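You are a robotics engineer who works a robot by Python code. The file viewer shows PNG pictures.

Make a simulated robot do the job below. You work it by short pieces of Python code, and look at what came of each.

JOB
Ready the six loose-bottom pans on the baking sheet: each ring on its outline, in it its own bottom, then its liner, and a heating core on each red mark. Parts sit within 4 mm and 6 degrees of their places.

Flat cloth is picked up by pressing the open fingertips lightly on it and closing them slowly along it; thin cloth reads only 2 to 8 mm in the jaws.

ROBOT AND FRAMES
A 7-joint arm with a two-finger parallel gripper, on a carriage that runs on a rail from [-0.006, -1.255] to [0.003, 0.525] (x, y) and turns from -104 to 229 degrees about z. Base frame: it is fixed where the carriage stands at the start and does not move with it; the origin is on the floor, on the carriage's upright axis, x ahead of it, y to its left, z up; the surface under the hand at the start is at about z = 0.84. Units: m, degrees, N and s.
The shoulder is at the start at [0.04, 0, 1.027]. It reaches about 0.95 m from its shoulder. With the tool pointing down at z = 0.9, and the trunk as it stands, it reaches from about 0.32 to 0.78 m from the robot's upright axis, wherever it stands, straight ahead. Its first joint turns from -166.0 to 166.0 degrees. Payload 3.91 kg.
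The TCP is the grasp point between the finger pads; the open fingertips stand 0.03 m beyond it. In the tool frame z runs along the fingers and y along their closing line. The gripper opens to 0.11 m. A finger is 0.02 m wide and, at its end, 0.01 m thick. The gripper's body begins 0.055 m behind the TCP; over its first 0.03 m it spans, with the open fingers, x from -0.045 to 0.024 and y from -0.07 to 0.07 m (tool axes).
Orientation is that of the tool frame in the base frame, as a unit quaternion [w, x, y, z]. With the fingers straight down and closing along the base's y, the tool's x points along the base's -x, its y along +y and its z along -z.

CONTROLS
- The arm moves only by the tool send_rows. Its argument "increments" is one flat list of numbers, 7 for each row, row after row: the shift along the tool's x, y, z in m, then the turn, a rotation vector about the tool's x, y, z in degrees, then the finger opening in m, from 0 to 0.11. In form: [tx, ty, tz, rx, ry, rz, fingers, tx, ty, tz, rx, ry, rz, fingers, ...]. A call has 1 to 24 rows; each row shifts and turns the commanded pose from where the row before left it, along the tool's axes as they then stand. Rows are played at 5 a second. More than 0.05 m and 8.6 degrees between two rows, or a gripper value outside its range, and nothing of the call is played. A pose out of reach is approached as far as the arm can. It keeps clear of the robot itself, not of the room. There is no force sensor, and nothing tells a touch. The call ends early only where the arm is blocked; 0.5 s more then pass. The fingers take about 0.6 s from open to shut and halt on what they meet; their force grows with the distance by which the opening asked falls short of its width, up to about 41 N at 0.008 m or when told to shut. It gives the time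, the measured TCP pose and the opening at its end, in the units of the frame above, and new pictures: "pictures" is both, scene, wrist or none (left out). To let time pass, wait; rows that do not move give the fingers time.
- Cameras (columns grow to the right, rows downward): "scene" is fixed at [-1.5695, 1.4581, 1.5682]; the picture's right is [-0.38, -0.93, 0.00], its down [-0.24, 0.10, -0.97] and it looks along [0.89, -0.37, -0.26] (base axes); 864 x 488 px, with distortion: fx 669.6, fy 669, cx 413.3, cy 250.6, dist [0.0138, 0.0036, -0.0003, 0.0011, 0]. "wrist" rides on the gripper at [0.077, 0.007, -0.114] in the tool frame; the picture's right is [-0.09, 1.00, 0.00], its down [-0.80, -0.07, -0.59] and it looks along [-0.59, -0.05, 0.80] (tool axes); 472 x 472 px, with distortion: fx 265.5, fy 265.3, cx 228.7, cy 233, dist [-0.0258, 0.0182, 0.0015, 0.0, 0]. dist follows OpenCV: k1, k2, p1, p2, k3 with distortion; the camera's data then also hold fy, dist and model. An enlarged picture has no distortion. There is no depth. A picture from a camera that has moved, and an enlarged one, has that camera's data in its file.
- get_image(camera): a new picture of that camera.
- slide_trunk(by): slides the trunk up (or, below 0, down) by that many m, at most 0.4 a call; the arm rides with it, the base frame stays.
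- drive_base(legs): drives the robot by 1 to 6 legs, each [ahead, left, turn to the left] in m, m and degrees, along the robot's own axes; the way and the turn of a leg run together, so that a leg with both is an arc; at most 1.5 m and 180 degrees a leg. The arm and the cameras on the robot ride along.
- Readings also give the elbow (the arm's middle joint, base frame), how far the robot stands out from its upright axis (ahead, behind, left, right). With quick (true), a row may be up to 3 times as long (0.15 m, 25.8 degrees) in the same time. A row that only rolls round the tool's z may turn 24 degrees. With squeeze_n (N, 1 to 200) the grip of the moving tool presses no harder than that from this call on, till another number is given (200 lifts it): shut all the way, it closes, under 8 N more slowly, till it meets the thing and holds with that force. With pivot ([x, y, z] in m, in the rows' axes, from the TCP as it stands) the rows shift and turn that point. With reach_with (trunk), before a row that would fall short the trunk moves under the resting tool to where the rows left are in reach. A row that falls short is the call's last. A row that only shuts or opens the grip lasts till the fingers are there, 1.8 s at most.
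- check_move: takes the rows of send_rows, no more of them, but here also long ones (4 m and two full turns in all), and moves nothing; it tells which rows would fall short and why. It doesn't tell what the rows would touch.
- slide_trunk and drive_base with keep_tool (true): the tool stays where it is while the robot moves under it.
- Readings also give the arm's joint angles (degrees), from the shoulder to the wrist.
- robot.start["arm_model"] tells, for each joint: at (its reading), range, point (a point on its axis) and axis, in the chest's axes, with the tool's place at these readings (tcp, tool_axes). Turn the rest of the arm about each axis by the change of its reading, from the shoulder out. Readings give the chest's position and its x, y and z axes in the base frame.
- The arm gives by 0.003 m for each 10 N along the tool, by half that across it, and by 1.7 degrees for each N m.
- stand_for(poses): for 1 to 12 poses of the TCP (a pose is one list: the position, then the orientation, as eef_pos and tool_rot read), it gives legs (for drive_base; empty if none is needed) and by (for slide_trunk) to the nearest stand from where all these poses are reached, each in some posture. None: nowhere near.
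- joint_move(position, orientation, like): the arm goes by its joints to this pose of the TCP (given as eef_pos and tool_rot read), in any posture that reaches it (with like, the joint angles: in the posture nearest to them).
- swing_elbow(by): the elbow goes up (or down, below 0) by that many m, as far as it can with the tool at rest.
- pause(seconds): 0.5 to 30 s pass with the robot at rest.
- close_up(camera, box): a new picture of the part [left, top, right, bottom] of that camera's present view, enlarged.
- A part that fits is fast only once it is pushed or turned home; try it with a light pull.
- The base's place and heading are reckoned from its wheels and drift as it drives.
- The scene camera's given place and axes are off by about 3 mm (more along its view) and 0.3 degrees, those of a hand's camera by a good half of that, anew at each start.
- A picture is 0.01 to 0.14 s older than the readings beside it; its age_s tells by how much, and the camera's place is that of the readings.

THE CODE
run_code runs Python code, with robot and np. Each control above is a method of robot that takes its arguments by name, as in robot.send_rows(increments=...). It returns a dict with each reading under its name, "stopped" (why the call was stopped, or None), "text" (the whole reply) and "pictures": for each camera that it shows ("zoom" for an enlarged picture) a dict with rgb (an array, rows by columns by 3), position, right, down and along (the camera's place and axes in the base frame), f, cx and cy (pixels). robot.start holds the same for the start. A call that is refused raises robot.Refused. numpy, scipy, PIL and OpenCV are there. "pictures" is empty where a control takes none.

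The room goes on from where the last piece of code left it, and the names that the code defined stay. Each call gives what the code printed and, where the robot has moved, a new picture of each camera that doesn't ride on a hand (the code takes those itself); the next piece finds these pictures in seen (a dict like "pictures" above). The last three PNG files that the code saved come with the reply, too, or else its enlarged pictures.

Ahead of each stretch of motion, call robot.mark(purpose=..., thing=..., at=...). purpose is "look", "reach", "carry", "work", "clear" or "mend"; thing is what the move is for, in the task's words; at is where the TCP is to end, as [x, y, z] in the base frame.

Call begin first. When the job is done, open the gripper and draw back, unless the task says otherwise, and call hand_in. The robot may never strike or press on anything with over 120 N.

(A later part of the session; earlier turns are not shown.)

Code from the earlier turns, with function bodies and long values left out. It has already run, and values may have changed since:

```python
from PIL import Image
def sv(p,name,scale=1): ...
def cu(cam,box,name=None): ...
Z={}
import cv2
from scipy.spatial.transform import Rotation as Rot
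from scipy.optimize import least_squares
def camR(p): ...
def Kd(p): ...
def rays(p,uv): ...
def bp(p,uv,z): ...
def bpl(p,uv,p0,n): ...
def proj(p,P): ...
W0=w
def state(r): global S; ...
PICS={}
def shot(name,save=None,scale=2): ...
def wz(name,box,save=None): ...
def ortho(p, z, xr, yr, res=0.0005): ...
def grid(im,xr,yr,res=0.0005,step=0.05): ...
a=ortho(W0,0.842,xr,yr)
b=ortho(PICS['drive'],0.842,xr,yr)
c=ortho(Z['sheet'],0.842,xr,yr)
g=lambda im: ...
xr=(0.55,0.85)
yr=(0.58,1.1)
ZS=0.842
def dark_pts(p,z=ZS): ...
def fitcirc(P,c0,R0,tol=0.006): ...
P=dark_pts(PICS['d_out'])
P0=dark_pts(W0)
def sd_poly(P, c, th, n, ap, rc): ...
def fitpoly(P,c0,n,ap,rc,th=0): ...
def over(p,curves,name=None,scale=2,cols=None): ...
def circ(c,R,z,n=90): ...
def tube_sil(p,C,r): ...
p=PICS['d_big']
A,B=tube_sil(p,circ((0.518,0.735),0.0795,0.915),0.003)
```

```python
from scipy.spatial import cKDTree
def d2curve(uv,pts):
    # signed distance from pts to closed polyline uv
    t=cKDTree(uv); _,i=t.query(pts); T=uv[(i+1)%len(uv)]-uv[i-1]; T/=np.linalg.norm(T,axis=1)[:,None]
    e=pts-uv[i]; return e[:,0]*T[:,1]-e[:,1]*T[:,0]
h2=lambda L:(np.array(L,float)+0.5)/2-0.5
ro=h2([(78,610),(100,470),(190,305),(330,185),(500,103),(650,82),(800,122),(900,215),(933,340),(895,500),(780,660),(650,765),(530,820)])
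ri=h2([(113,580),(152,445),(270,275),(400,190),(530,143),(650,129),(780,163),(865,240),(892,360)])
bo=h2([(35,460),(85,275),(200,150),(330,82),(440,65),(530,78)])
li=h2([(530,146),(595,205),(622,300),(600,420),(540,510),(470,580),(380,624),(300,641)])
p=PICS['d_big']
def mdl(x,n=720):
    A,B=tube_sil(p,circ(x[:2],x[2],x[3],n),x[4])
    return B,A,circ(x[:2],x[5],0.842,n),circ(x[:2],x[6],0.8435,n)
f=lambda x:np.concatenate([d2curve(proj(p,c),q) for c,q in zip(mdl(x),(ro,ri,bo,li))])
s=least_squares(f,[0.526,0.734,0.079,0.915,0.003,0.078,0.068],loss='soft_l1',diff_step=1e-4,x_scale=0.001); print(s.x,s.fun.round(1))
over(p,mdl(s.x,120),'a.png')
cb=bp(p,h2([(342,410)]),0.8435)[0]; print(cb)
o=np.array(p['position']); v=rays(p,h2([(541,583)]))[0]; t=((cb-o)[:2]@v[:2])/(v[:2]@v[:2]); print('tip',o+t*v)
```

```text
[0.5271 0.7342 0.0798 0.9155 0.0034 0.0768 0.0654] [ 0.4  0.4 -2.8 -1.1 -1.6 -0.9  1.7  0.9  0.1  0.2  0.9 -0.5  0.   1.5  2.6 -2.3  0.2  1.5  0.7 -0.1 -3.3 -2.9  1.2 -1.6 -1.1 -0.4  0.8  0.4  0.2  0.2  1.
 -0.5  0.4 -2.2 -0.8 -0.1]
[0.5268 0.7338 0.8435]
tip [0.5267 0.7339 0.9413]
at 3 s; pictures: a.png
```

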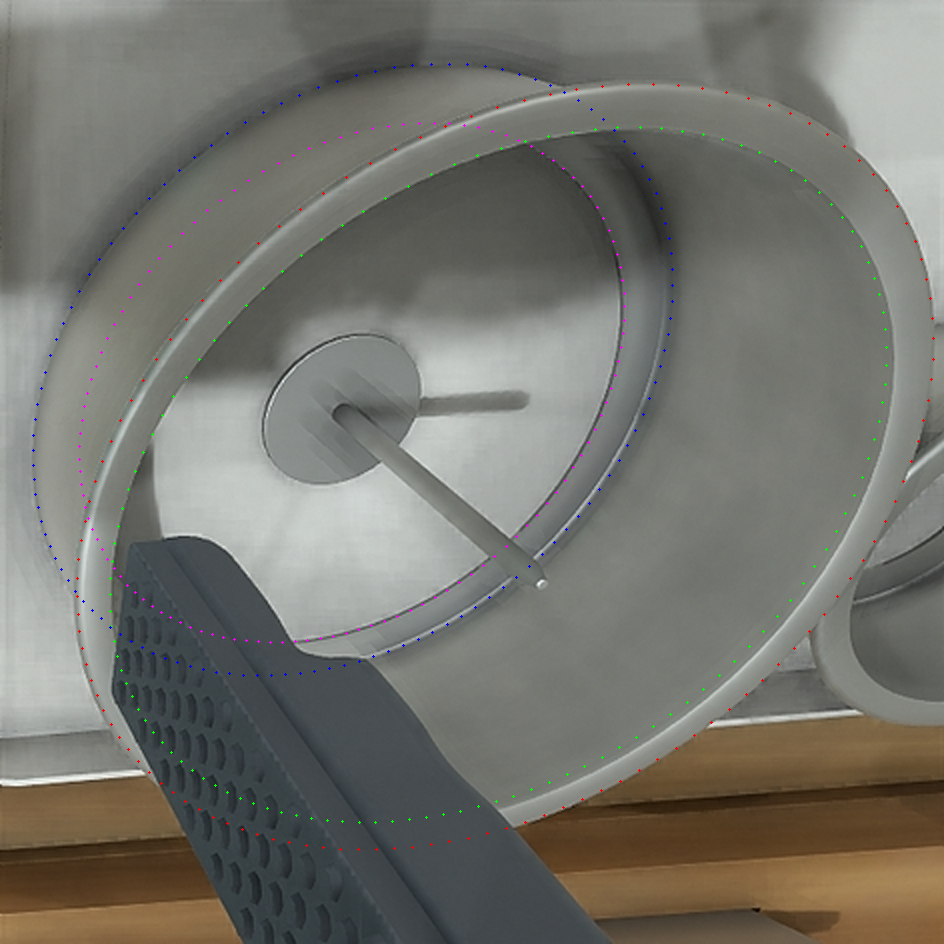

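```python
R0=np.diag([-1.,1,-1])
def Rz(a): return Rot.from_euler('z',a,degrees=True).as_matrix()
def Rx(a): return Rot.from_euler('x',a,degrees=True).as_matrix()
def Ry(a): return Rot.from_euler('y',a,degrees=True).as_matrix()
def down(psi): return Rz(psi)@R0
def rv(R): return Rot.from_matrix(R).as_rotvec()
def lerp(a,b,t):
    return (a[0]+(b[0]-a[0])*t, a[1]@Rot.from_rotvec(rv(a[1].T@b[1])*t).as_matrix(), a[2]+(b[2]-a[2])*t)
CMD=(S['p'].copy(),S['R'].copy(),0.11)
def K(p=None,R=None,g=None,v=0.22,w=38,b=0.04): return dict(p=p,R=R,g=g,v=v,w=w,b=b)
def plan(keys,start=None,acc=0.45):
    cur=start or CMD; P=[cur]
    for k in keys:
        cur=(np.array(k['p'],float) if k['p'] is not None else cur[0], k['R'] if k['R'] is not None else cur[1], k['g'] if k['g'] is not None else cur[2]); P.append(cur)
    L=[max(np.linalg.norm(b[0]-a[0]),np.linalg.norm(rv(a[1].T@b[1]))*0.25,1e-6) for a,b in zip(P,P[1:])]
    D=[P[0]]; V=[(keys[0]['v'],keys[0]['w'])]; t0=0
    for i,k in enumerate(keys):
        last=i==len(keys)-1
        bl=0 if last else min(k['b'],L[i]*(0.5 if i>0 else 0.9),L[i+1]*(0.5 if i<len(keys)-2 else 0.9))
        t1=1-bl/L[i]
        for t in np.linspace(t0,t1,40)[1:]: D.append(lerp(P[i],P[i+1],t)); V.append((k['v'],k['w']))
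        if not last:
            t0=bl/L[i+1]; a=lerp(P[i],P[i+1],t1); c=lerp(P[i+1],P[i+2],t0); kn=keys[i+1]
            for t in np.linspace(0,1,25)[1:]:
                D.append(lerp(lerp(a,P[i+1],t),lerp(P[i+1],c,t),t)); V.append((k['v']+(kn['v']-k['v'])*t,k['w']+(kn['w']-k['w'])*t))
    dl=np.array([np.linalg.norm(b[0]-a[0]) for a,b in zip(D,D[1:])]); da=np.array([np.linalg.norm(rv(a[1].T@b[1])) for a,b in zip(D,D[1:])])
    ds=np.maximum(np.maximum(dl,da*0.25),1e-9); V=np.array(V)[1:]
    vm=ds/np.maximum(np.maximum(dl/V[:,0],np.degrees(da)/V[:,1]),1e-9); vm[ds<=1e-9]=1
    v=np.r_[0.03,np.minimum(vm[:-1],vm[1:]),0.015]
    for i in range(1,len(v)): v[i]=min(v[i],np.sqrt(v[i-1]**2+2*acc*ds[i-1]))
    for i in range(len(v)-2,-1,-1): v[i]=min(v[i],np.sqrt(v[i+1]**2+2*acc*ds[i]))
    T=np.r_[0,np.cumsum(ds/np.minimum((v[1:]+v[:-1])/2,vm))]
    n=max(1,int(np.ceil(T[-1]/0.2-1e-6))); out=[]
    for t in np.linspace(0,T[-1],n+1)[1:]:
        i=min(np.searchsorted(T,t)-1,len(D)-2); out.append(lerp(D[i],D[i+1],min(1,(t-T[i])/max(T[i+1]-T[i],1e-12))))
    out[-1]=P[-1]
    return out
def torows(poses,start=None):
    cur=start or CMD; rows=[]
    for q in poses:
        rows.append([*(cur[1].T@(q[0]-cur[0])),*np.degrees(rv(cur[1].T@q[1])),float(np.clip(q[2],0,0.11))]); cur=q
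    return rows
def flat(rows): return [float(round(x,6)) for r in rows for x in r]
def rep(r):
    state(r); e=S['p']-CMD[0]; ea=np.degrees(rv(S['R']@CMD[1].T))
    print('t %.1f pos'%S['t'],S['p'],'err mm',(e*1000).round(1),'deg',ea.round(2),'open',S['open'],'j',S['j'],'chest z',S['chest'][2],'STOP:'+str(r['stopped']) if r['stopped'] else '')
def play(poses,**kw):
    global CMD,LAST
    n=len(poses); m=int(np.ceil(n/24)); sz=int(np.ceil(n/m))
    for i in range(0,n,sz):
        ch=poses[i:i+sz]; r=robot.send_rows(increments=flat(torows(ch)),**kw); CMD=ch[-1]; LAST=r; rep(r)
        if r['stopped']:
            print(r['text']); raise RuntimeError('stopped')
    return r
def go(*keys,**kw): return play(plan(list(keys)),**kw)
def grip(g,n=1,**kw): return play([(CMD[0],CMD[1],g)]*n,**kw)
def chk(poses,start=None):
    r=robot.check_move(increments=flat(torows(poses,start))); return r['text']
OUT=dict(large=(0.5213,0.4886),square=(0.5303,0.3213),small=(0.5406,0.1897),hex=(0.3643,0.5045),med=(0.3688,0.2104))
pl=plan([K((0.527,0.6547,0.975),down(0),0.035)]); print(np.array(torows(pl))); print(chk(pl))
robot.mark(purpose='reach',thing='large round ring',at=[0.527,0.6547,0.918])
play(pl); print(LAST['text'])
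p=shot('pre_large')
A,B=tube_sil(p,circ((0.5271,0.7342),0.0798,0.9155,150),0.0034)
over(p,[A,B,circ((0.5271,0.7342),0.0768,0.842),circ(OUT['large'],0.0804,0.842)],'a.png')
```

```text
[[-0.0051  0.0076  0.0087  0.      0.      0.0097  0.1037]
 [-0.0109  0.0163  0.0185  0.      0.      0.0207  0.0901]
 [-0.0155  0.0232  0.0263  0.      0.      0.0295  0.0708]
 [-0.015   0.0225  0.0255  0.      0.      0.0285  0.0522]
 [-0.0098  0.0146  0.0166  0.      0.      0.0186  0.04  ]
 [-0.004   0.006   0.0068  0.      0.      0.0077  0.035 ]]
every row is in reach
t 5.3 pos [0.526  0.6535 0.9747] err mm [-1.  -1.2 -0.3] deg [-0.11  0.    0.  ] open 0.0349 j [-18.7  23.8  -4.6 102.2   2.2  54.2  13.3] chest z 1.0282 
time: 5.3
eef_pos: [0.526, 0.6535, 0.9747]
tool_rot: [0.0, 0.0, 1.0, -0.001]
opening: 0.0349
joint angles: [-18.7, 23.8, -4.6, 102.2, 2.2, 54.2, 13.3]
elbow: [0.2216, 0.5809, 1.3579]
joints allow a turn about the tool's z of: [210.0, -240.0]
trunk travel left (down, up): [-0.472, 0.118]
robot x, y, heading: [0.0003, 0.5227, 0.2]
stands out: [0.576, 0.209, 0.277, 1.989]
chest position: [0.0014, 0.523, 1.0282]
chest axes: [[1.0, 0.0015, 0.0], [-0.0015, 1.0, 0.0], [0.0, 0.0, 1.0]]
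at 5 s; pictures: scene, a.png
```

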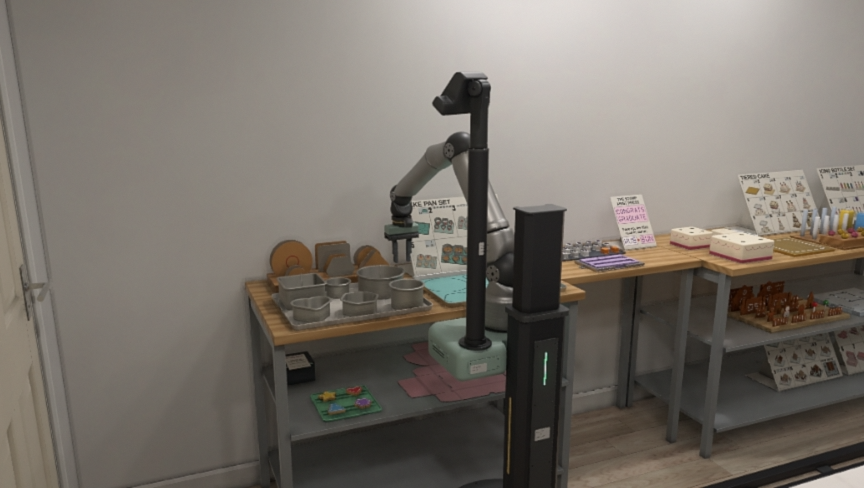

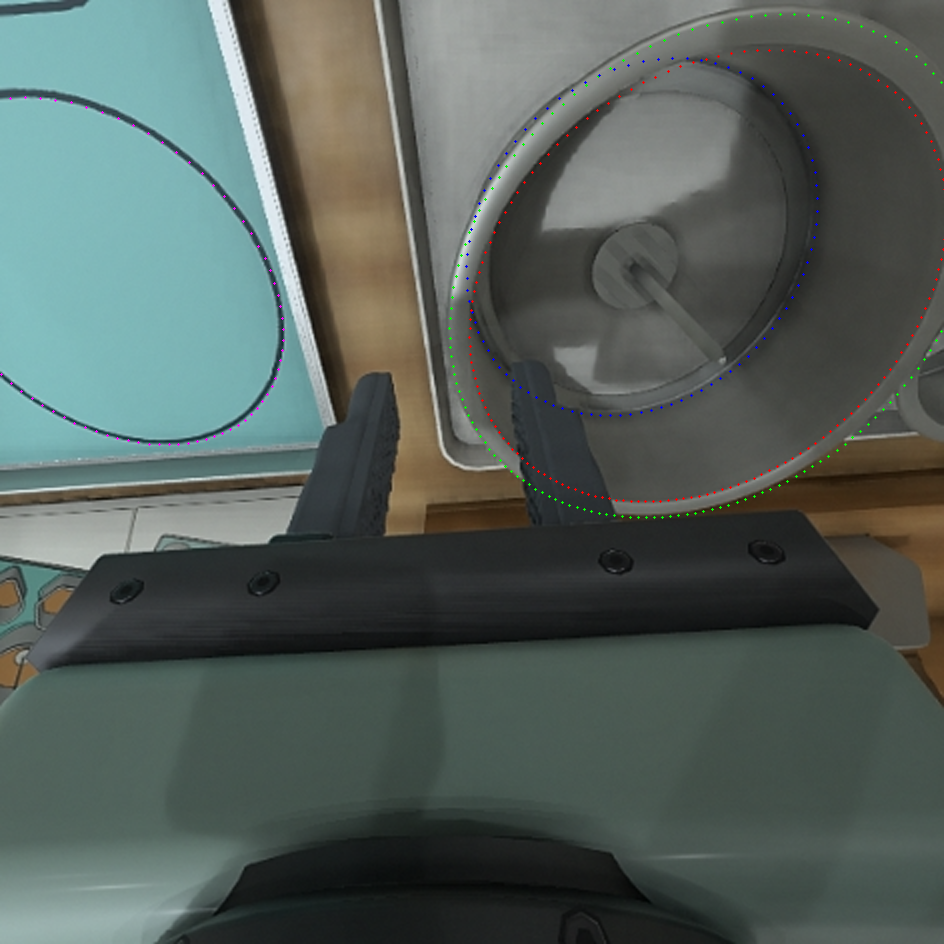

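```python
go(K((0.5275,0.6555,0.919),v=0.12))
grip(0.0); 
p=shot('g_large')
robot.mark(purpose='carry',thing='large round ring',at=[0.5213,0.409,0.919])
go(K((0.5275,0.6555,1.045),v=0.15))
p=shot('l_large')
def ring_in(p,c,Rr=0.0798,H=0.0735,Rb=0.0768):
    A,B=tube_sil(p,circ(c,Rr,c[2]+H,150),0.0034); return [A,B,circ(c,Rb,c[2])]
over(p,ring_in(p,S['p']+(0,0.0795,-0.077)),'a.png')
p=PICS['g_large']; over(p,ring_in(p,p['tp']+(0,0.0795,-0.077)),'b.png')
Z['l1']=cu('scene',[330,200,460,320],'c.png')
```

```text
t 6.5 pos [0.5277 0.6539 0.9191] err mm [ 0.2 -1.6  0.1] deg [-0.11  0.11  0.  ] open 0.0349 j [-18.4  28.7  -4.2 104.7   2.6  46.9  13. ] chest z 1.0282 
t 7.0 pos [0.5274 0.654  0.9194] err mm [-0.1 -1.5  0.4] deg [0.23 0.23 0.23] open 0.0083 j [-18.2  28.6  -4.  104.7   2.9  46.8  12.5] chest z 1.0282 
t 8.7 pos [0.5274 0.6552 1.0428] err mm [-0.1 -0.3 -2.2] deg [-0.34  0.    0.  ] open 0.0079 j [-18.8  19.5  -4.5  96.4   1.4  64.2  14. ] chest z 1.0281
at 9 s; pictures: scene, a.png, b.png, c.png
```

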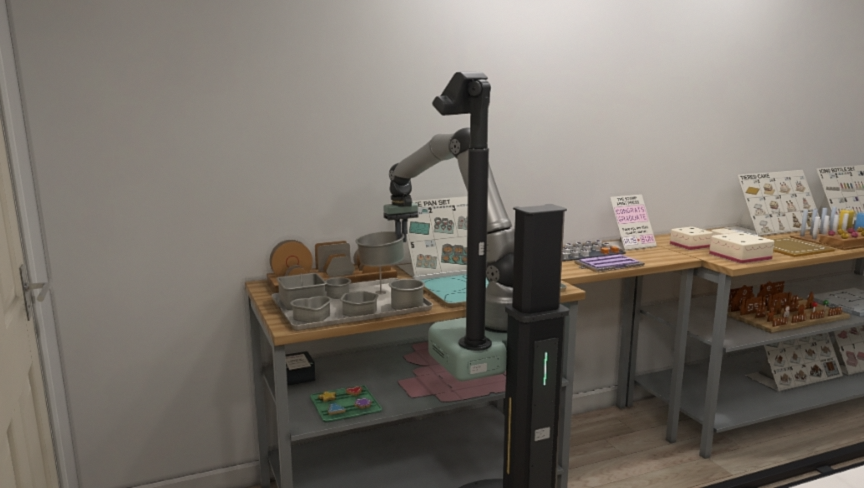

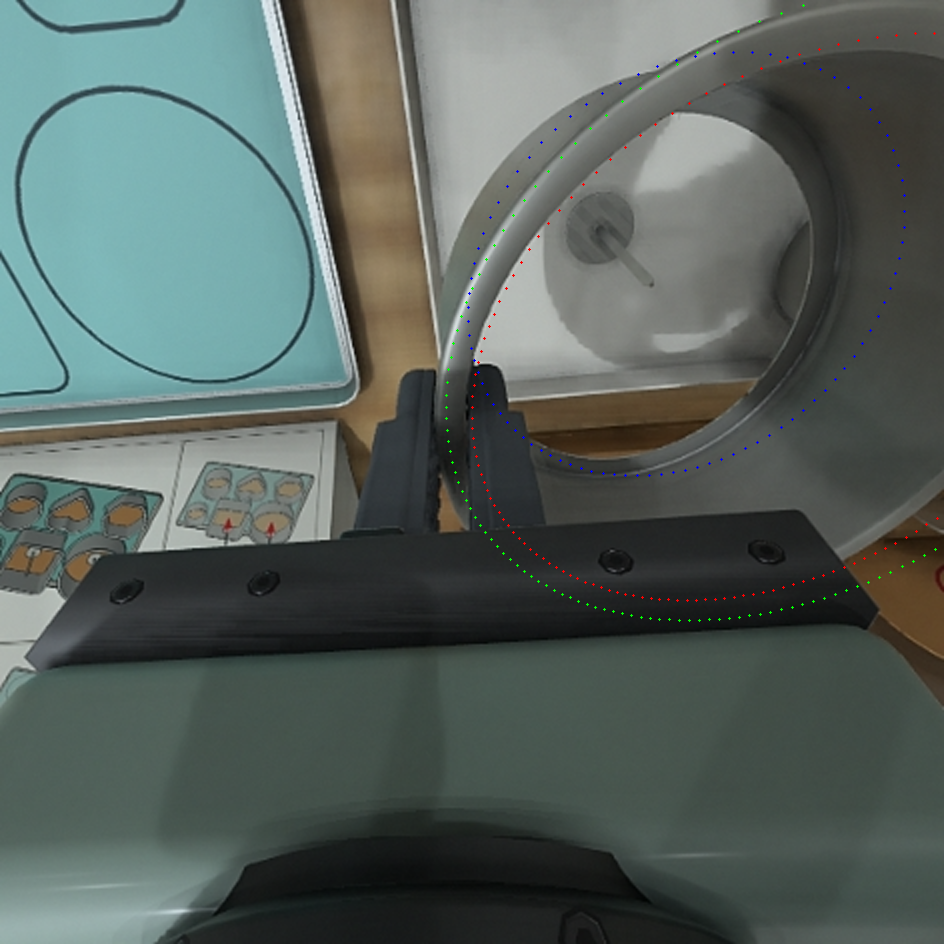

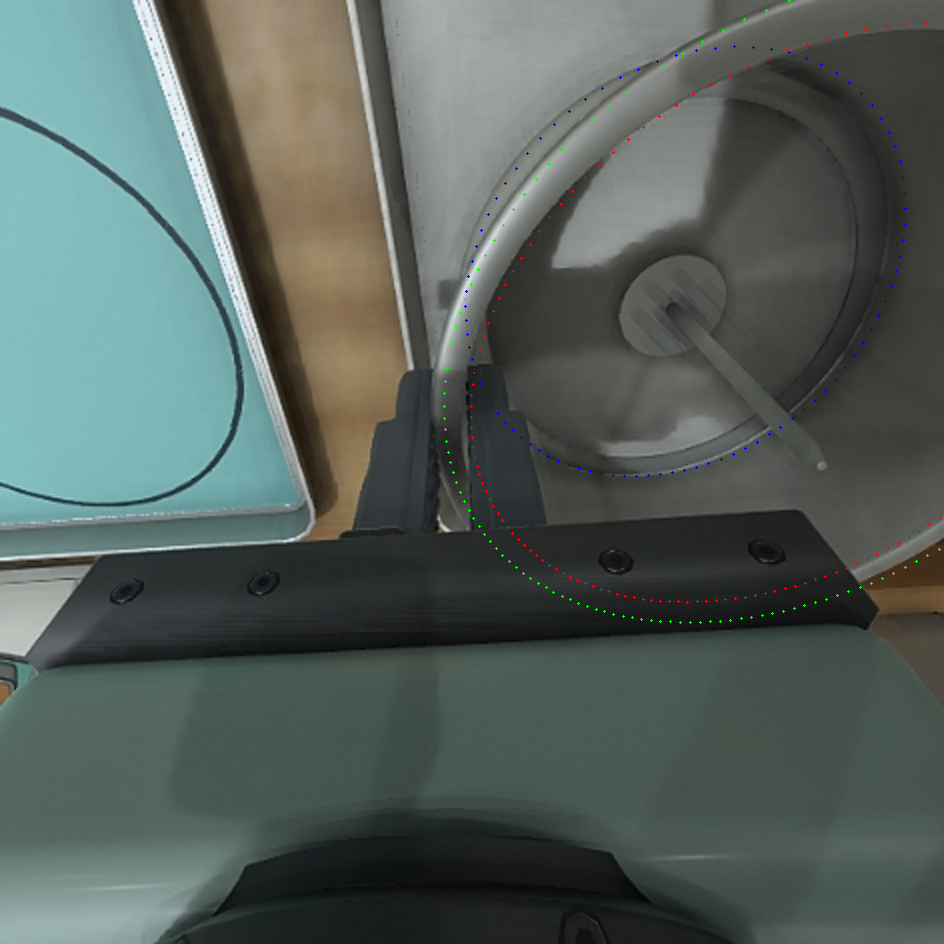

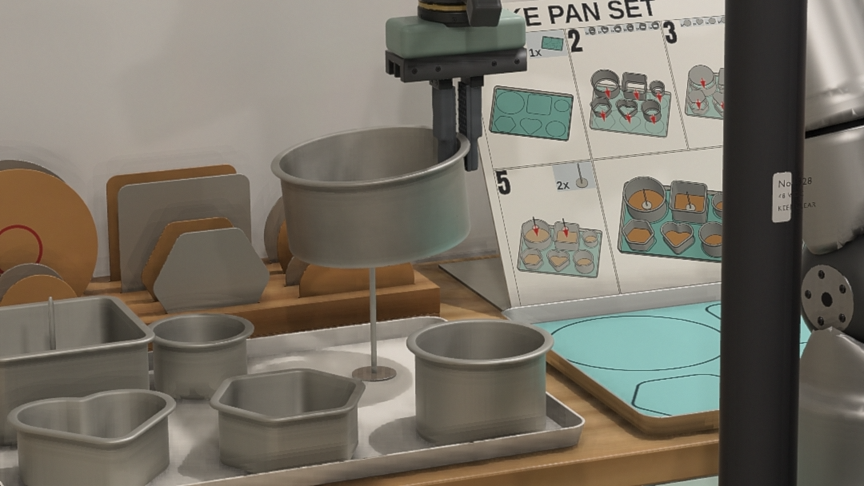

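```python
def shape_circ(R,n=360):
    t=np.linspace(0,2*np.pi,n,endpoint=False); return np.c_[R*np.cos(t),R*np.sin(t)]
def resamp(P,n=360):
    Q=np.r_[P,P[:1]]; s=np.r_[0,np.cumsum(np.linalg.norm(np.diff(Q,axis=0),axis=1))]; t=np.linspace(0,s[-1],n,endpoint=False)
    return np.c_[np.interp(t,s,Q[:,0]),np.interp(t,s,Q[:,1])]
def shape_poly(k,ap,rc,n=360):
    rc=max(rc,0.0005); s=2*np.pi/k; out=[]
    for i in range(k):
        a=(i+0.5)*s; c=(ap-rc)/np.cos(s/2)*np.array([np.cos(a),np.sin(a)])
        t=np.linspace(a-s/2,a+s/2,20); out.append(c+rc*np.c_[np.cos(t),np.sin(t)])
    return resamp(np.concatenate(out),n)
# shape(o): curve offset by o from the ring's inner wall
SH=dict(large=lambda o:shape_circ(0.0755+o),med=lambda o:shape_circ(0.051+o),small=lambda o:shape_circ(0.038+o),
        square=lambda o:shape_poly(4,0.0635+o,0.0124+o),hex=lambda o:shape_poly(6,0.0493+o,0.0124+o))
HH=dict(large=0.076,med=0.076,square=0.076,small=0.051,hex=0.051,heart=0.051)
def place3(P2,z,c,R): return np.c_[P2,np.full(len(P2),z)]@R.T+c
def ringcurves(p,name,c,R=np.eye(3)):
    C=place3(SH[name](0.0042),HH[name]-0.0025,c,R); A,B=tube_sil(p,C,0.0034)
    if np.mean(np.linalg.norm((A-c)@R[:,:2],axis=1))>np.mean(np.linalg.norm((B-c)@R[:,:2],axis=1)): A,B=B,A
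    return dict(ri=A,ro=B,bo=place3(SH[name](0.0013),0,c,R),li=place3(SH[name](-0.010),0.0012,c,R),ol=place3(SH[name](0.005),0,c,R))
def fitring(p,name,pts,c0,yaw0=0,free='xy',sc=2):
    idx={'x':0,'y':1,'z':2,'a':3,'b':4,'w':5}; I=[idx[k] for k in free]; x0=np.array([*c0,0,0,yaw0],float)
    def full(x): X=x0.copy(); X[I]=x; return X
    def pose(X): return X[:3],Rx(X[3])@Ry(X[4])@Rz(X[5])
    def f(x):
        cv=ringcurves(p,name,*pose(full(x)))
        return np.concatenate([d2curve(proj(p,cv[k]),(np.array(v,float)+0.5)/sc-0.5) for k,v in pts.items()])
    sca=np.array([1e-3]*3+[1]*3)[I]
    s=least_squares(lambda u:f(x0[I]+(u-10)*sca),np.full(len(I),10.),loss='soft_l1',diff_step=1e-3)
    X=full(x0[I]+(s.x-10)*sca); print(name,'fit',X,'res',s.fun.round(1)); return pose(X)
def showring(p,name,c,R=np.eye(3),fn='a.png',extra=[],scale=2):
    cv=ringcurves(p,name,np.array(c),R); return over(p,[cv[k][::3] for k in ('ri','ro','bo','li')]+extra,fn,scale)
p=PICS['g_large']
c,R=fitring(p,'large',dict(ro=[(433,400),(452,310),(520,195),(620,92),(740,15),(900,558)],ri=[(490,305),(560,200),(660,112),(800,47),(900,30)],li=[(700,96),(800,125),(857,235),(830,340),(700,440),(600,457)],bo=[(490,190),(550,118),(620,74)]),(0.527,0.733,0.842),free='xyza')
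print('offset',c-p['tp'])
showring(p,'large',c,R,'a.png',extra=[circ(OUT['large'],0.0804,0.842),np.array([p['tp']+p['tR']@[x,y,0.03] for x in (-0.01,0.01) for y in (-0.014,-0.004,0.004,0.014)])])
p=PICS['l_large']
c,R=fitring(p,'large',dict(ro=[(436,400),(460,305),(530,200),(640,88),(790,14),(900,517)],ri=[(490,315),(560,205),(660,118),(800,60),(900,51)],li=[(690,112),(770,145),(810,245),(785,350),(700,437),(610,459)],bo=[(460,228),(520,148),(610,83)]),p['tp']+(0,0.0795,-0.077),free='xyzab')
print('offset',c-p['tp'], 'lowest',ringcurves(p,'large',c,R)['bo'][:,2].min())
showring(p,'large',c,R,'b.png',extra=[circ(OUT['large'],0.0804,0.842)])
```

```text
large fit [ 0.5278  0.7296  0.8423 -1.3204  0.      0.    ] res [-1.3 -0.7  1.3  0.  -2.3  1.5  0.7  0.8 -0.   0.2  0.7 -1.2  0.5 -1.2 -2.7  2.  -0.5 -0.3 -0.5  0.2]
offset [ 0.0004  0.0756 -0.0771]
large fit [ 0.5302  0.7237  0.9606 -6.6356 -1.0177  0.    ] res [-1.5 -0.5  3.6  0.4 -0.8  3.   0.3 -0.1 -0.5  0.7 -0.2 -0.7 -0.1  1.1 -1.5 -2.7 -0.  -0.1  2.1 -0.2]
offset [ 0.0028  0.0685 -0.0822] lowest 0.9515735986169696
at 9 s; pictures: a.png, b.png
```

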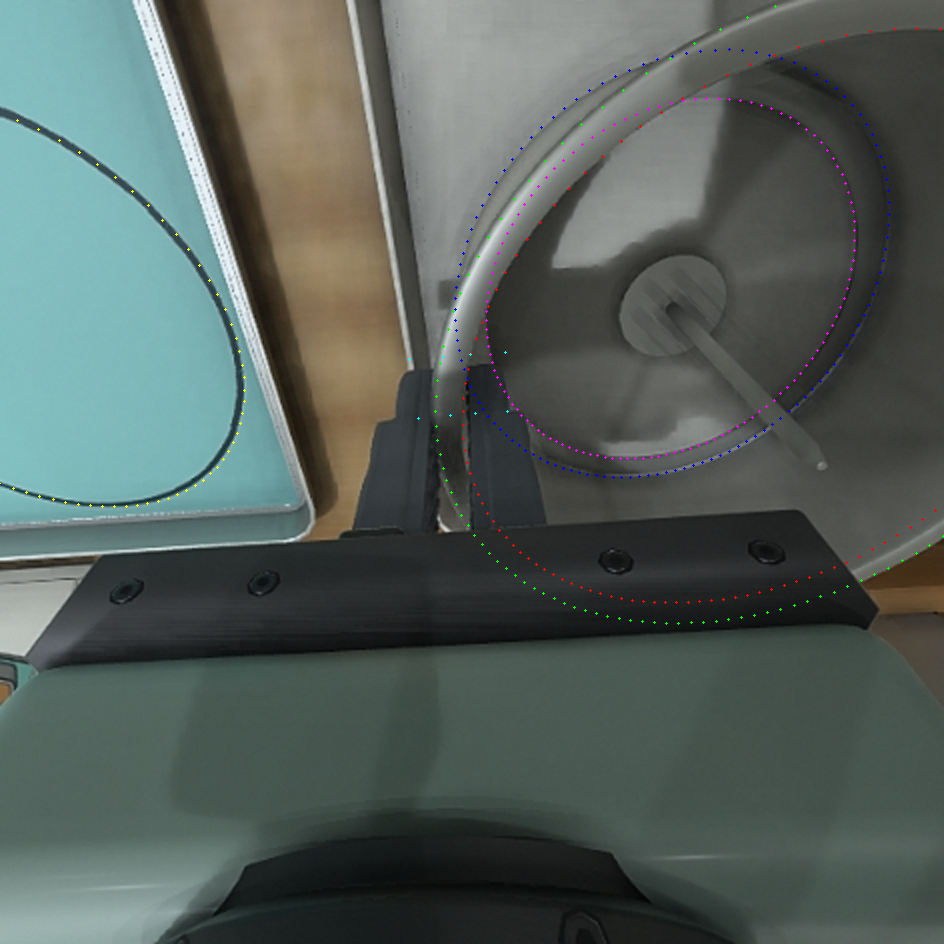

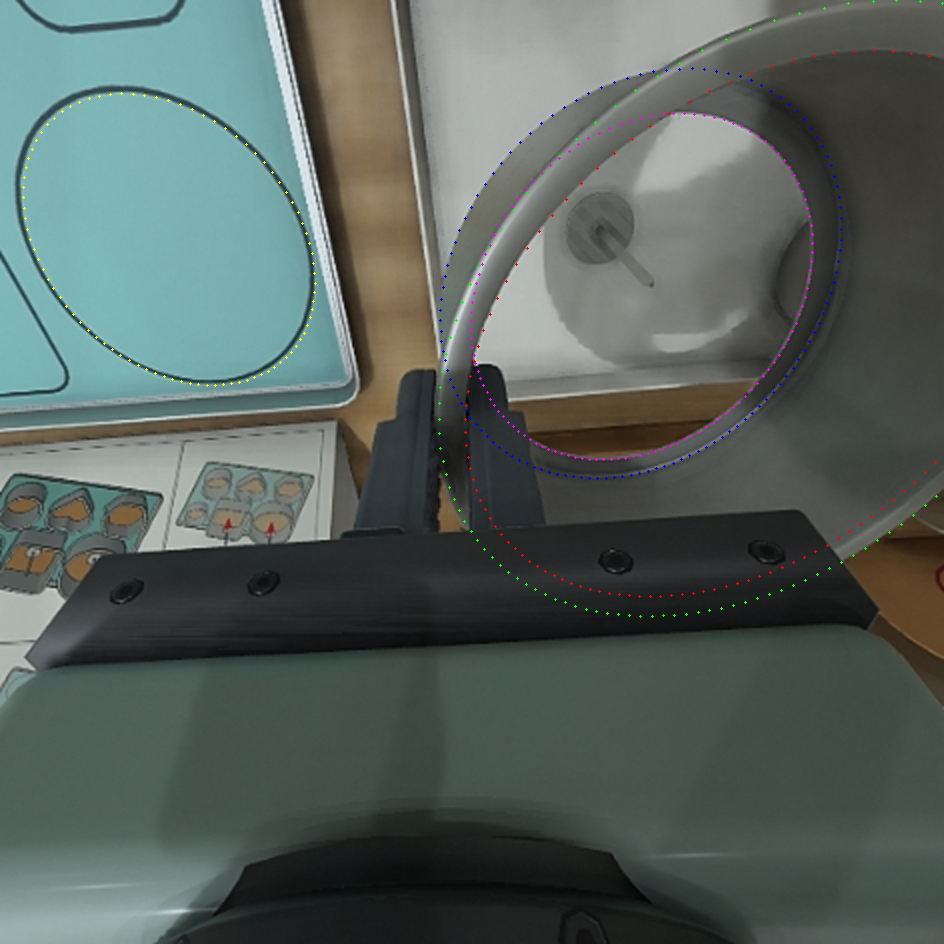

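```python
go(K((0.527,0.635,1.06),b=0.02),K((0.523,0.52,1.058),b=0.05),K((0.5208,0.4122,0.985),b=0.05),K((0.5208,0.4122,0.94),v=0.1,b=0.01),K((0.5208,0.4122,0.9185),v=0.04))
p=shot('p_large')
showring(p,'large',(*OUT['large'],0.842),fn='a.png',extra=[circ(OUT['large'],0.0804,0.842),place3(SH['square'](0.005),0,np.array([*OUT['square'],0.842]),Rz(-0.4))[::3]])
```

```text
t 11.4 pos [0.5197 0.4104 0.9193] err mm [-1.1 -1.8  0.8] deg [ 0.46  0.   -0.11] open 0.0081 j [  5.5  27.4 -10.2 107.2   7.1  46.  -19.3] chest z 1.0282
at 11 s; pictures: scene, a.png
```

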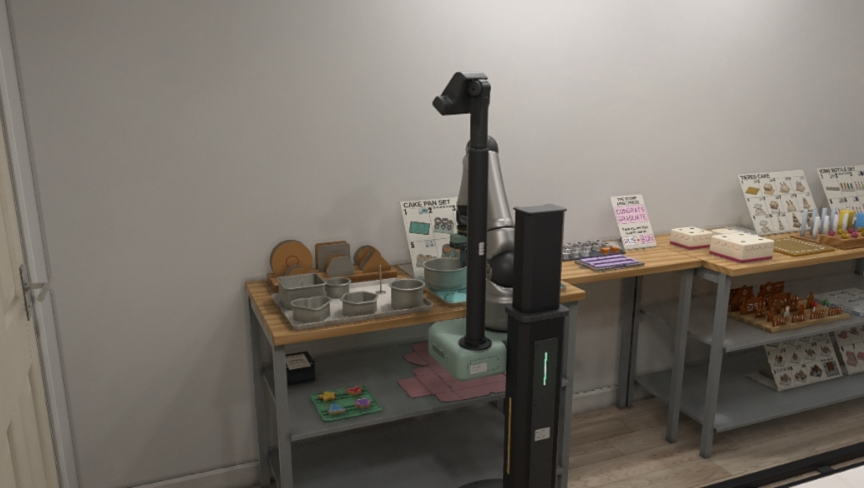

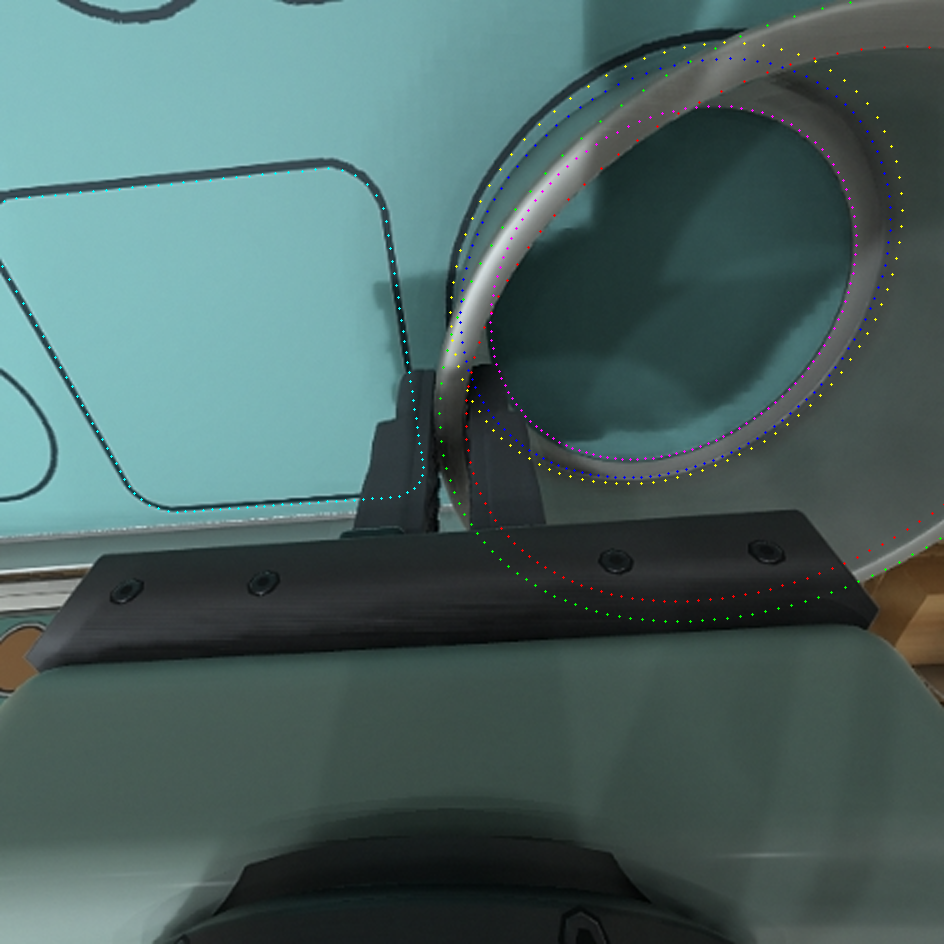

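```python
def dark_uv(p,maxn=500):
    im=np.asarray(p['rgb']).astype(float); g=im[...,1]; k=int(max(9,9*p['f']/265))|1; k=min(k,25)
    bg=cv2.morphologyEx(g,cv2.MORPH_CLOSE,np.ones((k,k))); bgr=cv2.morphologyEx(im[...,0],cv2.MORPH_CLOSE,np.ones((k,k)))
    m=(g<0.65*bg)&(bg-bgr>25)&(bg>110)
    v,u=np.nonzero(m); return np.c_[u,v].astype(float)
def adj(p,mount=np.zeros(6),own=np.zeros(6)):
    q=dict(p); R=camR(p); R2=Rot.from_rotvec(np.radians(own[3:])).as_matrix()@R@Rot.from_rotvec(np.radians(mount[3:])).as_matrix()
    q['position']=np.array(p['position'])+R@mount[:3]*1e-3+own[:3]*1e-3
    q['right'],q['down'],q['along']=R2.T; return q
ONAMES=['large','square','small','hex','med']
O0=np.array([[0.5213,0.4886,0.0804],[0.5303,0.3213,0.0684],[0.5406,0.1897,0.0431],[0.3643,0.5045,0.0543],[0.3688,0.2104,0.056]])
def sdo(i,P,O,th):
    if i in (0,2,4): return np.hypot(*(P-O[i,:2]).T)-O[i,2]
    return sd_poly(P,O[i,:2],th,4 if i==1 else 6,O[i,2],0.0174)
def assoc(p,O,th,z,tol=0.005,maxn=150):
    uv=dark_uv(p); P=bp(p,uv,z)[:,:2]; out=[]; rng=np.random.default_rng(0)
    for i in range(5):
        j=np.nonzero(abs(sdo(i,P,O,th))<tol)[0]
        if len(j)>30: out.append((i,uv[rng.permutation(j)[:maxn]]))
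    return out
PICS['start']=W0
def bundle(names):
    A=[assoc(PICS[n],O0,-0.007,0.842) for n in names]
    def un(x): return x[:6],0.842+x[6]*1e-3,-0.007+x[7]*1e-2,O0+x[8:23].reshape(5,3)*1e-3,x[23:].reshape(-1,6)
    def f(x):
        m,z,th,O,own=un(x); r=[m[:3]/1.7,m[3:]/0.17]
        for n,a,o in zip(names,A,own):
            q=adj(PICS[n],m,o)
            for i,uv in a: r.append(sdo(i,bp(q,uv,z)[:,:2],O,th)/0.0008/np.sqrt(10))
            r.append(o[:3]/(0.5 if n!='start' else 2.0)); r.append(o[3:]/0.15)
        return np.concatenate(r)
    s=least_squares(f,np.zeros(23+6*len(names))); return un(s.x)
names=['start','drive','pre_large','g_large','l_large','p_large']
MOUNT,ZS,TH,O1,own=bundle(names); print(MOUNT,ZS,np.degrees(TH)); print(O1); print(own)
p=adj(PICS['p_large'],MOUNT,own[-1])
c,R=fitring(p,'large',dict(ro=[(436,400),(456,310),(525,205),(620,110),(760,25),(900,560)],ri=[(490,315),(560,210),(660,125),(800,62),(900,46)],li=[(700,106),(800,132),(854,240),(828,345),(700,446),(610,461)]),(0.521,0.489,ZS),free='xyza')
print('ring-outline',c[:2]-O1[0,:2])
showring(p,'large',c,R,fn='a.png',extra=[circ(O1[0],O1[0,2],ZS)])
```

```text
[ 0.0122 -0.0136  0.0248  0.0172  0.1243  0.0494] 0.8424367918843975 -0.42079012508079894
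[[0.5195 0.4887 0.0801]
 [0.5283 0.3223 0.068 ]
 [0.5393 0.1918 0.0431]
 [0.3631 0.5045 0.0542]
 [0.3679 0.2125 0.0559]]
[[-0.9449  1.0097  0.0019  0.0422  0.007  -0.0074]
 [-0.2966 -0.2571 -0.0267 -0.0552  0.1121 -0.0127]
 [ 0.0791 -0.1783  0.0619 -0.0433  0.0035  0.0121]
 [-0.0414  0.193  -0.0227  0.052  -0.0065  0.0093]
 [ 0.1724 -0.0046 -0.0665  0.0364 -0.076   0.0615]
 [ 0.1455  0.184   0.0539  0.0693 -0.0348 -0.0363]]
large fit [ 0.5215  0.4883  0.8438 -0.4159  0.      0.    ] res [-1.  -1.2  2.3  1.5 -1.4  1.5  0.3  0.1 -0.2  0.   0.1 -0.3  0.1 -0.1 -2.3  0.6 -0.6]
ring-outline [ 0.0019 -0.0005]
at 11 s; pictures: a.png
```

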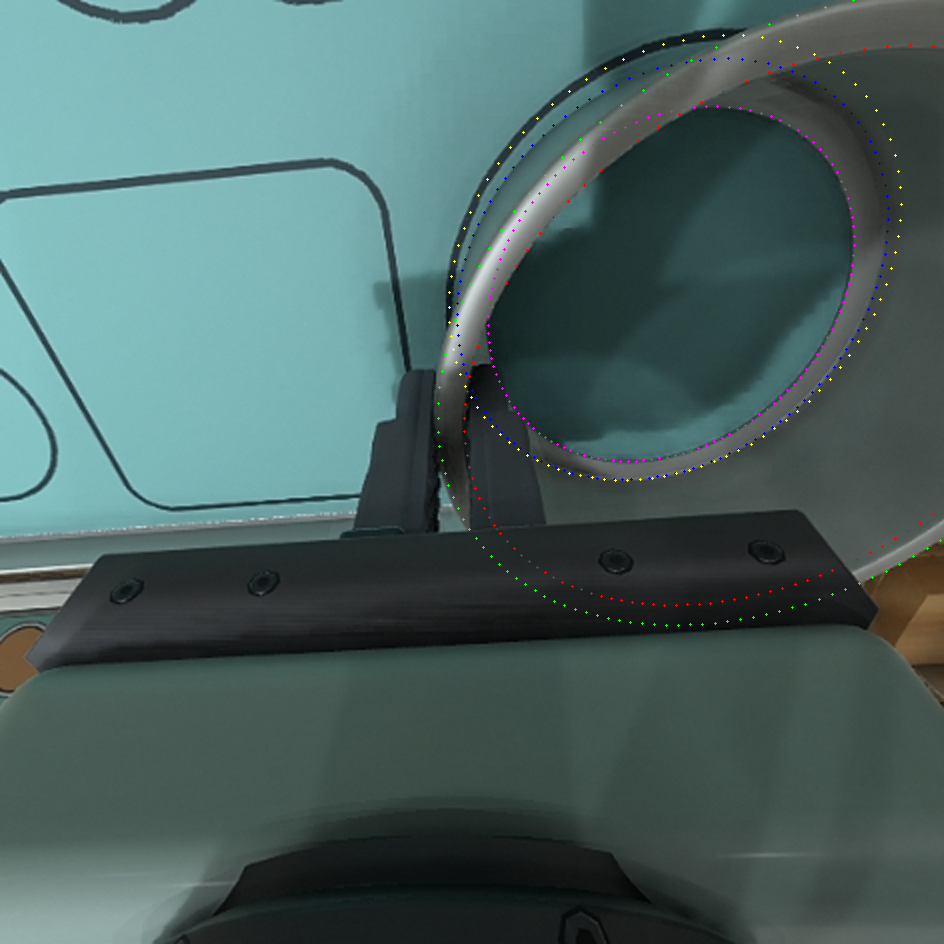

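```python
OUT={n:O1[i,:2].copy() for i,n in enumerate(ONAMES)}
ps=Z['sheet']; uv=dark_uv(ps); P=bp(ps,uv,ZS)[:,:2]+(0.023,0); A=[]
for i in range(5):
    j=np.nonzero(abs(sdo(i,P,O1,TH))<0.007)[0]; A.append((i,uv[j[::4]]))
known=[(Z['r2'],(348.5,57),(0.5262,0.7335,0.9415)),(Z['l1'],(373,374),(0.5262,0.7335,0.8435))]
def f(x):
    r=[x[:3]/np.array([3,3,5]),x[3:]/0.3]; q=adj(ps,x)
    for i,u in A: r.append(sdo(i,bp(q,u,ZS)[:,:2],O1,TH)/0.002/3)
    for p_,u,P_ in known: r.append((proj(adj(p_,x),P_)[0]-u)/2)
    return np.concatenate(r)
s=least_squares(f,np.zeros(6),loss='soft_l1'); SM=s.x; print(SM,s.fun[-4:],s.fun[6:-4].std())
sc=lambda p:adj(p,SM)
p=sc(Z['r2']); zr=0.842+0.0745; zl=0.842+0.0495
print('large check',bp(p,[(142,128),(558,113),(350,59),(350,183)],zr).mean(0),'med',bp(p,[(420,230),(731,222),(575,178),(575,275)],zr).mean(0))
p=sc(Z['r3']); print('small',bp(p,[(410,47),(609,43),(510,16),(510,80)],zl).mean(0),'hex',bp(p,[(530,182),(565,139),(705,121),(812,147),(788,193),(640,213)],zl).mean(0),'heart',bp(p,[(158,208),(290,176),(460,180),(350,254)],zl))
p=sc(Z['r1']); print('sq',bp(p,[(270,278),(520,250),(590,315),(325,352)],zr).mean(0),'pin',bp(p,[(425,248)],0.9415))
print('slots',bp(p,[(611,274),(752,256),(590,255),(540,240),(521,222),(273,270),(480,238)],0.868)); print('rack corners',bp(p,[(203,250),(259,329)],0.868), bp(p,[(205,297),(262,372)],0.84))
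TR=dict(square=(0.526,1.008),small=(0.556,0.876),hex=(0.368,0.859),med=(0.361,0.703))
p=sc(Z['tray']); cs=[]
for n,c in TR.items():
    cv=ringcurves(p,n,np.array([*c,0.842])); cs+=[cv['ro'][::3]]
over(p,cs,'a.png',1.6)
```

```text
[-0.696  -0.1287  8.1839  0.1755 -0.2089  0.3104] [ 0.083   0.1895  0.6589 -0.6725] 0.2649012239852577
large check [0.5228 0.7344 0.9165] med [0.3556 0.7033 0.9165]
small [0.5552 0.877  0.8915] hex [0.3644 0.8601 0.8915] heart [[0.3952 1.0719 0.8915]
 [0.4141 1.0122 0.8915]
 [0.3811 0.948  0.8915]
 [0.3091 1.0131 0.8915]]
sq [0.5284 1.0083 0.9165] pin [[0.5325 1.0071 0.9415]]
slots [[0.6879 0.8707 0.868 ]
 [0.6903 0.7885 0.868 ]
 [0.7284 0.8719 0.868 ]
 [0.7687 0.8904 0.868 ]
 [0.8091 0.8913 0.868 ]
 [0.77   1.0422 0.868 ]
 [0.7863 0.9209 0.868 ]]
rack corners [[0.8249 1.0711 0.868 ]
 [0.664  1.0702 0.868 ]] [[0.8257 1.0716 0.84  ]
 [0.6761 1.068  0.84  ]]
at 11 s; pictures: a.png
```

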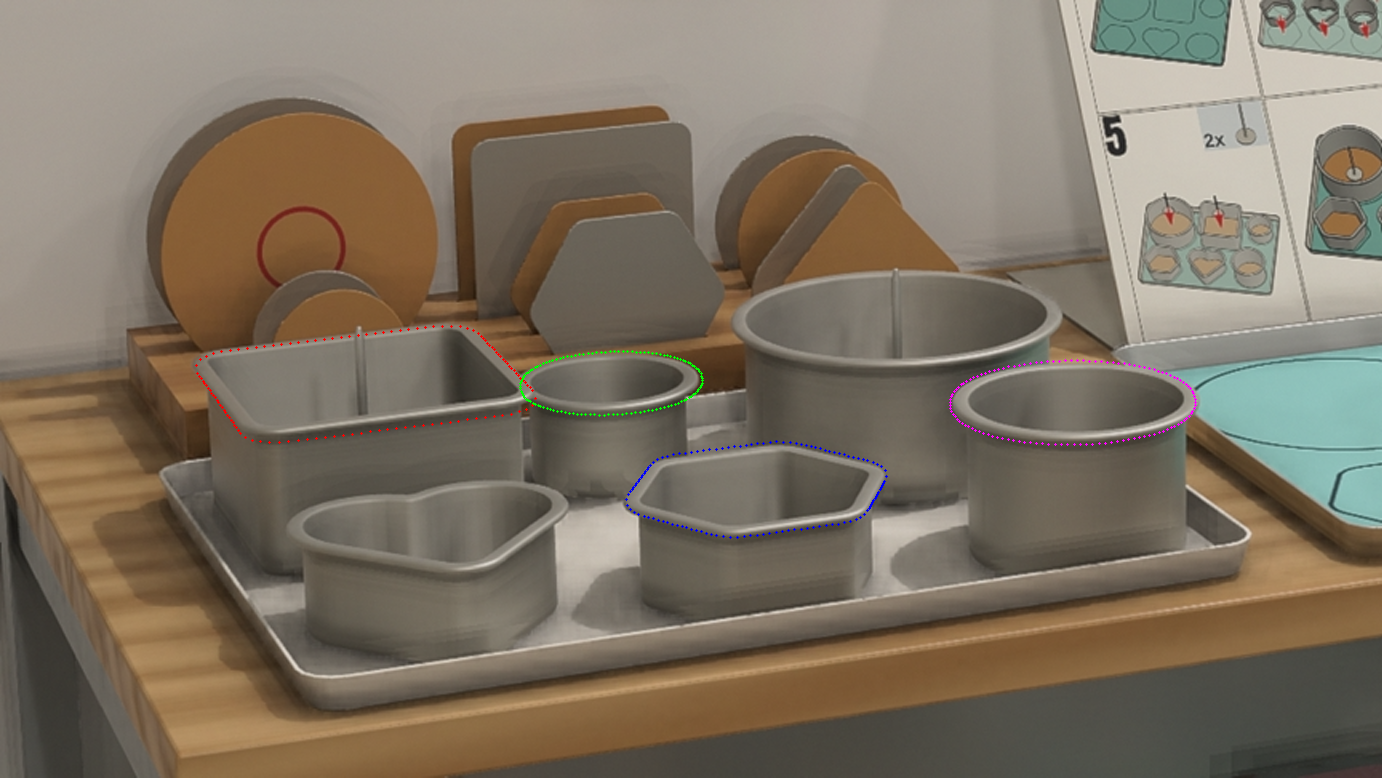

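```python
robot.mark(purpose='carry',thing='large round ring',at=[0.519,0.4125,0.918])
play([(np.array([0.5188,0.4126,0.918]),CMD[1],0.0),(np.array([0.5188,0.4126,0.918]),CMD[1],0.0)])
robot.mark(purpose='clear',thing='large round ring',at=[0.519,0.4125,0.99])
grip(0.03)
p=shot('r_large')
robot.mark(purpose='reach',thing='square ring',at=[0.524,0.9405,0.92])
go(K((0.5188,0.4126,1.005),b=0.045),K((0.524,0.88,1.005),b=0.05),K((0.524,0.9415,0.975)))
p=adj(shot('pre_square'),MOUNT)
cs=[]
for n,c in dict(square=(0.531,1.008),small=(0.557,0.877)).items():
    cv=ringcurves(p,n,np.array([*c,0.842])); cs+=[cv['ro'][::3],cv['li'][::3]]
over(p,cs,'a.png')
p=adj(PICS['r_large'],MOUNT); showring(p,'large',(*OUT['large'],ZS),fn='b.png',extra=[circ(O1[0],O1[0,2],ZS)])
```

```text
t 11.9 pos [0.5167 0.4111 0.9184] err mm [-2.1 -1.5  0.4] deg [ 0.46 -0.11 -0.11] open 0.0081 j [  5.4  27.2 -10.2 107.7   7.2  45.8 -19.2] chest z 1.0282 
t 12.5 pos [0.5186 0.4122 0.9178] err mm [-0.2 -0.4 -0.2] deg [ 0.11  0.   -0.11] open 0.0301 j [  5.   27.3 -10.4 107.6   6.8  45.7 -18.8] chest z 1.0281 
t 16.1 pos [0.5226 0.9416 0.9734] err mm [-1.4  0.1 -1.6] deg [-0.11  0.34 -0.11] open 0.0301 j [-41.4  43.5  -1.   67.9   0.8  68.7  40.6] chest z 1.0278
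at 16 s; pictures: scene, a.png, b.png
```

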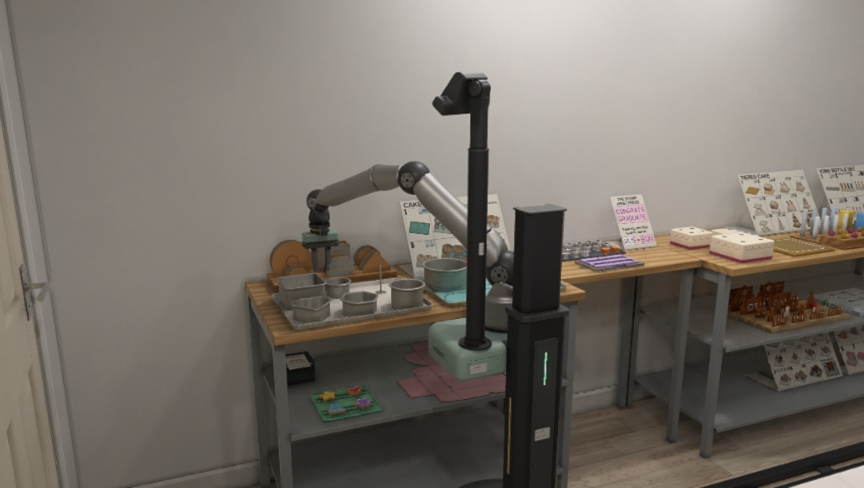

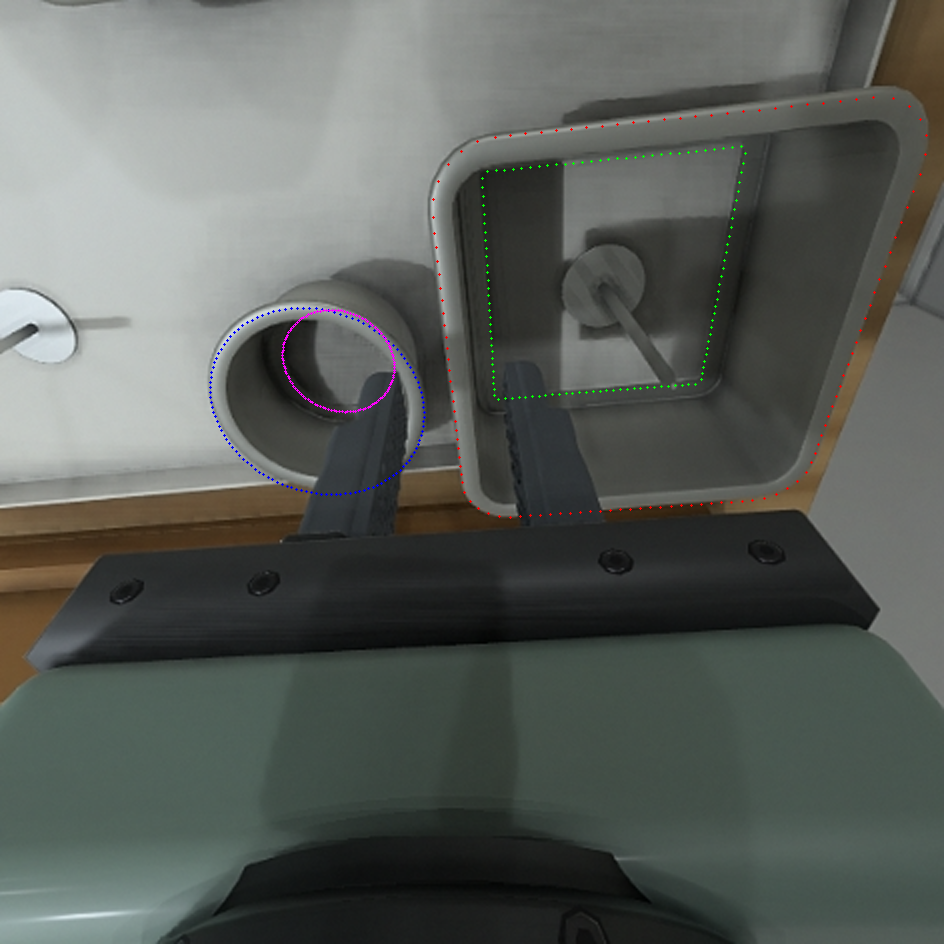

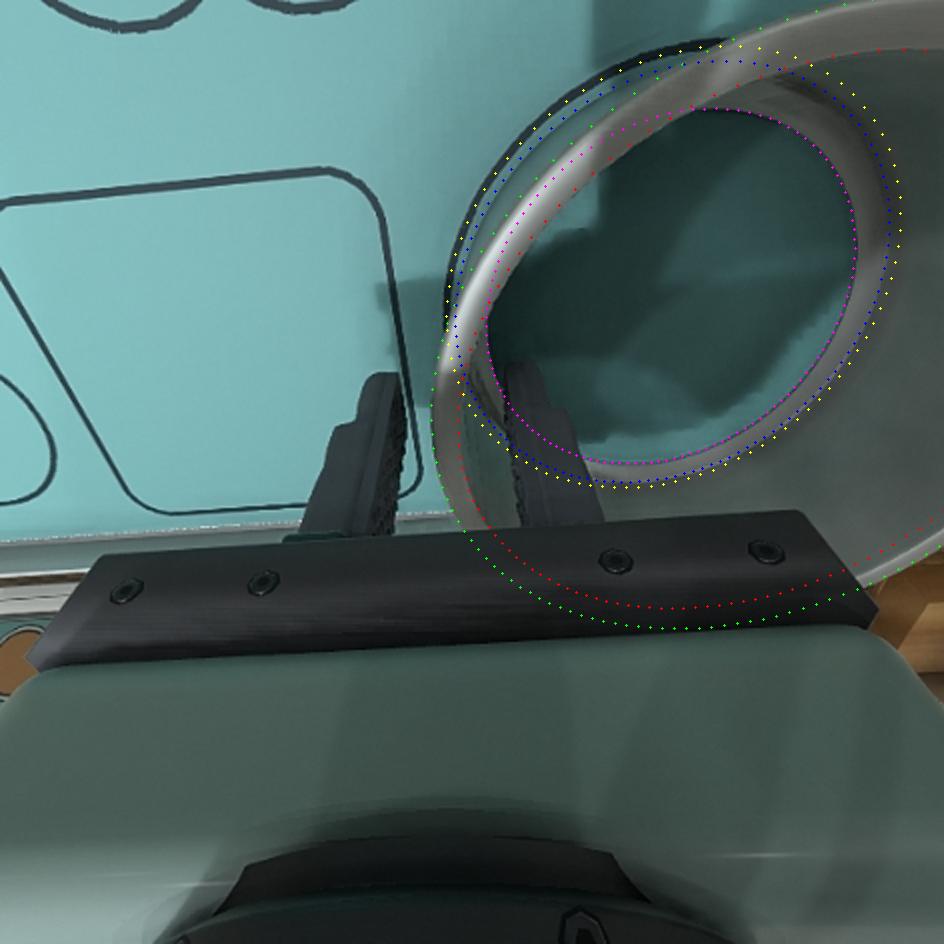

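```python
go(K((0.525,0.9408,0.9215),down(-0.4),0.025,v=0.12))
grip(0.0)
shot('g_square')
robot.mark(purpose='carry',thing='square ring',at=[0.522,0.255,0.921])
go(K((0.525,0.9408,1.085),b=0.025,v=0.18),K((0.5225,0.56,1.075),b=0.1),K((0.5222,0.2553,1.05),b=0.025),K((0.5222,0.2553,0.945),v=0.14))
p=adj(shot('h_square'),MOUNT)
showring(p,'square',p['tp']+(0.007,0.0677,-0.079),Rz(-0.4),fn='a.png',extra=[place3(SH['square'](0.0045),0,np.array([*OUT['square'],ZS]),Rz(-0.4))[::3]])
p=adj(PICS['g_square'],MOUNT)
showring(p,'square',p['tp']+(0.007,0.0677,-0.079),Rz(-0.4),fn='b.png')
```

```text
t 17.7 pos [0.5243 0.9404 0.9236] err mm [-0.7 -0.4  2.1] deg [-0.   -0.23 -0.06] open 0.025 j [-41.4  46.3  -1.1  71.2   0.7  62.4  41. ] chest z 1.0278 
t 18.2 pos [0.5239 0.9403 0.9236] err mm [-1.1 -0.5  2.1] deg [ 0.34 -0.23  0.06] open 0.0074 j [-41.3  46.2  -0.9  71.6   0.8  62.   40.6] chest z 1.0278 
t 21.3 pos [0.5217 0.5946 1.0749] err mm [-1.1 -0.7 -0.4] deg [-0.23 -0.11 -0.17] open 0.0073 j [-14.7  15.4  -7.5  97.1   1.9  67.4   7.3] chest z 1.0257 
t 24.0 pos [0.5227 0.256  0.9437] err mm [ 0.5  0.7 -1.3] deg [-0.23  0.   -0.06] open 0.0073 j [ 17.2  33.1 -16.7  93.5  10.8  54.9 -37. ] chest z 1.0259
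at 24 s; pictures: scene, a.png, b.png
```

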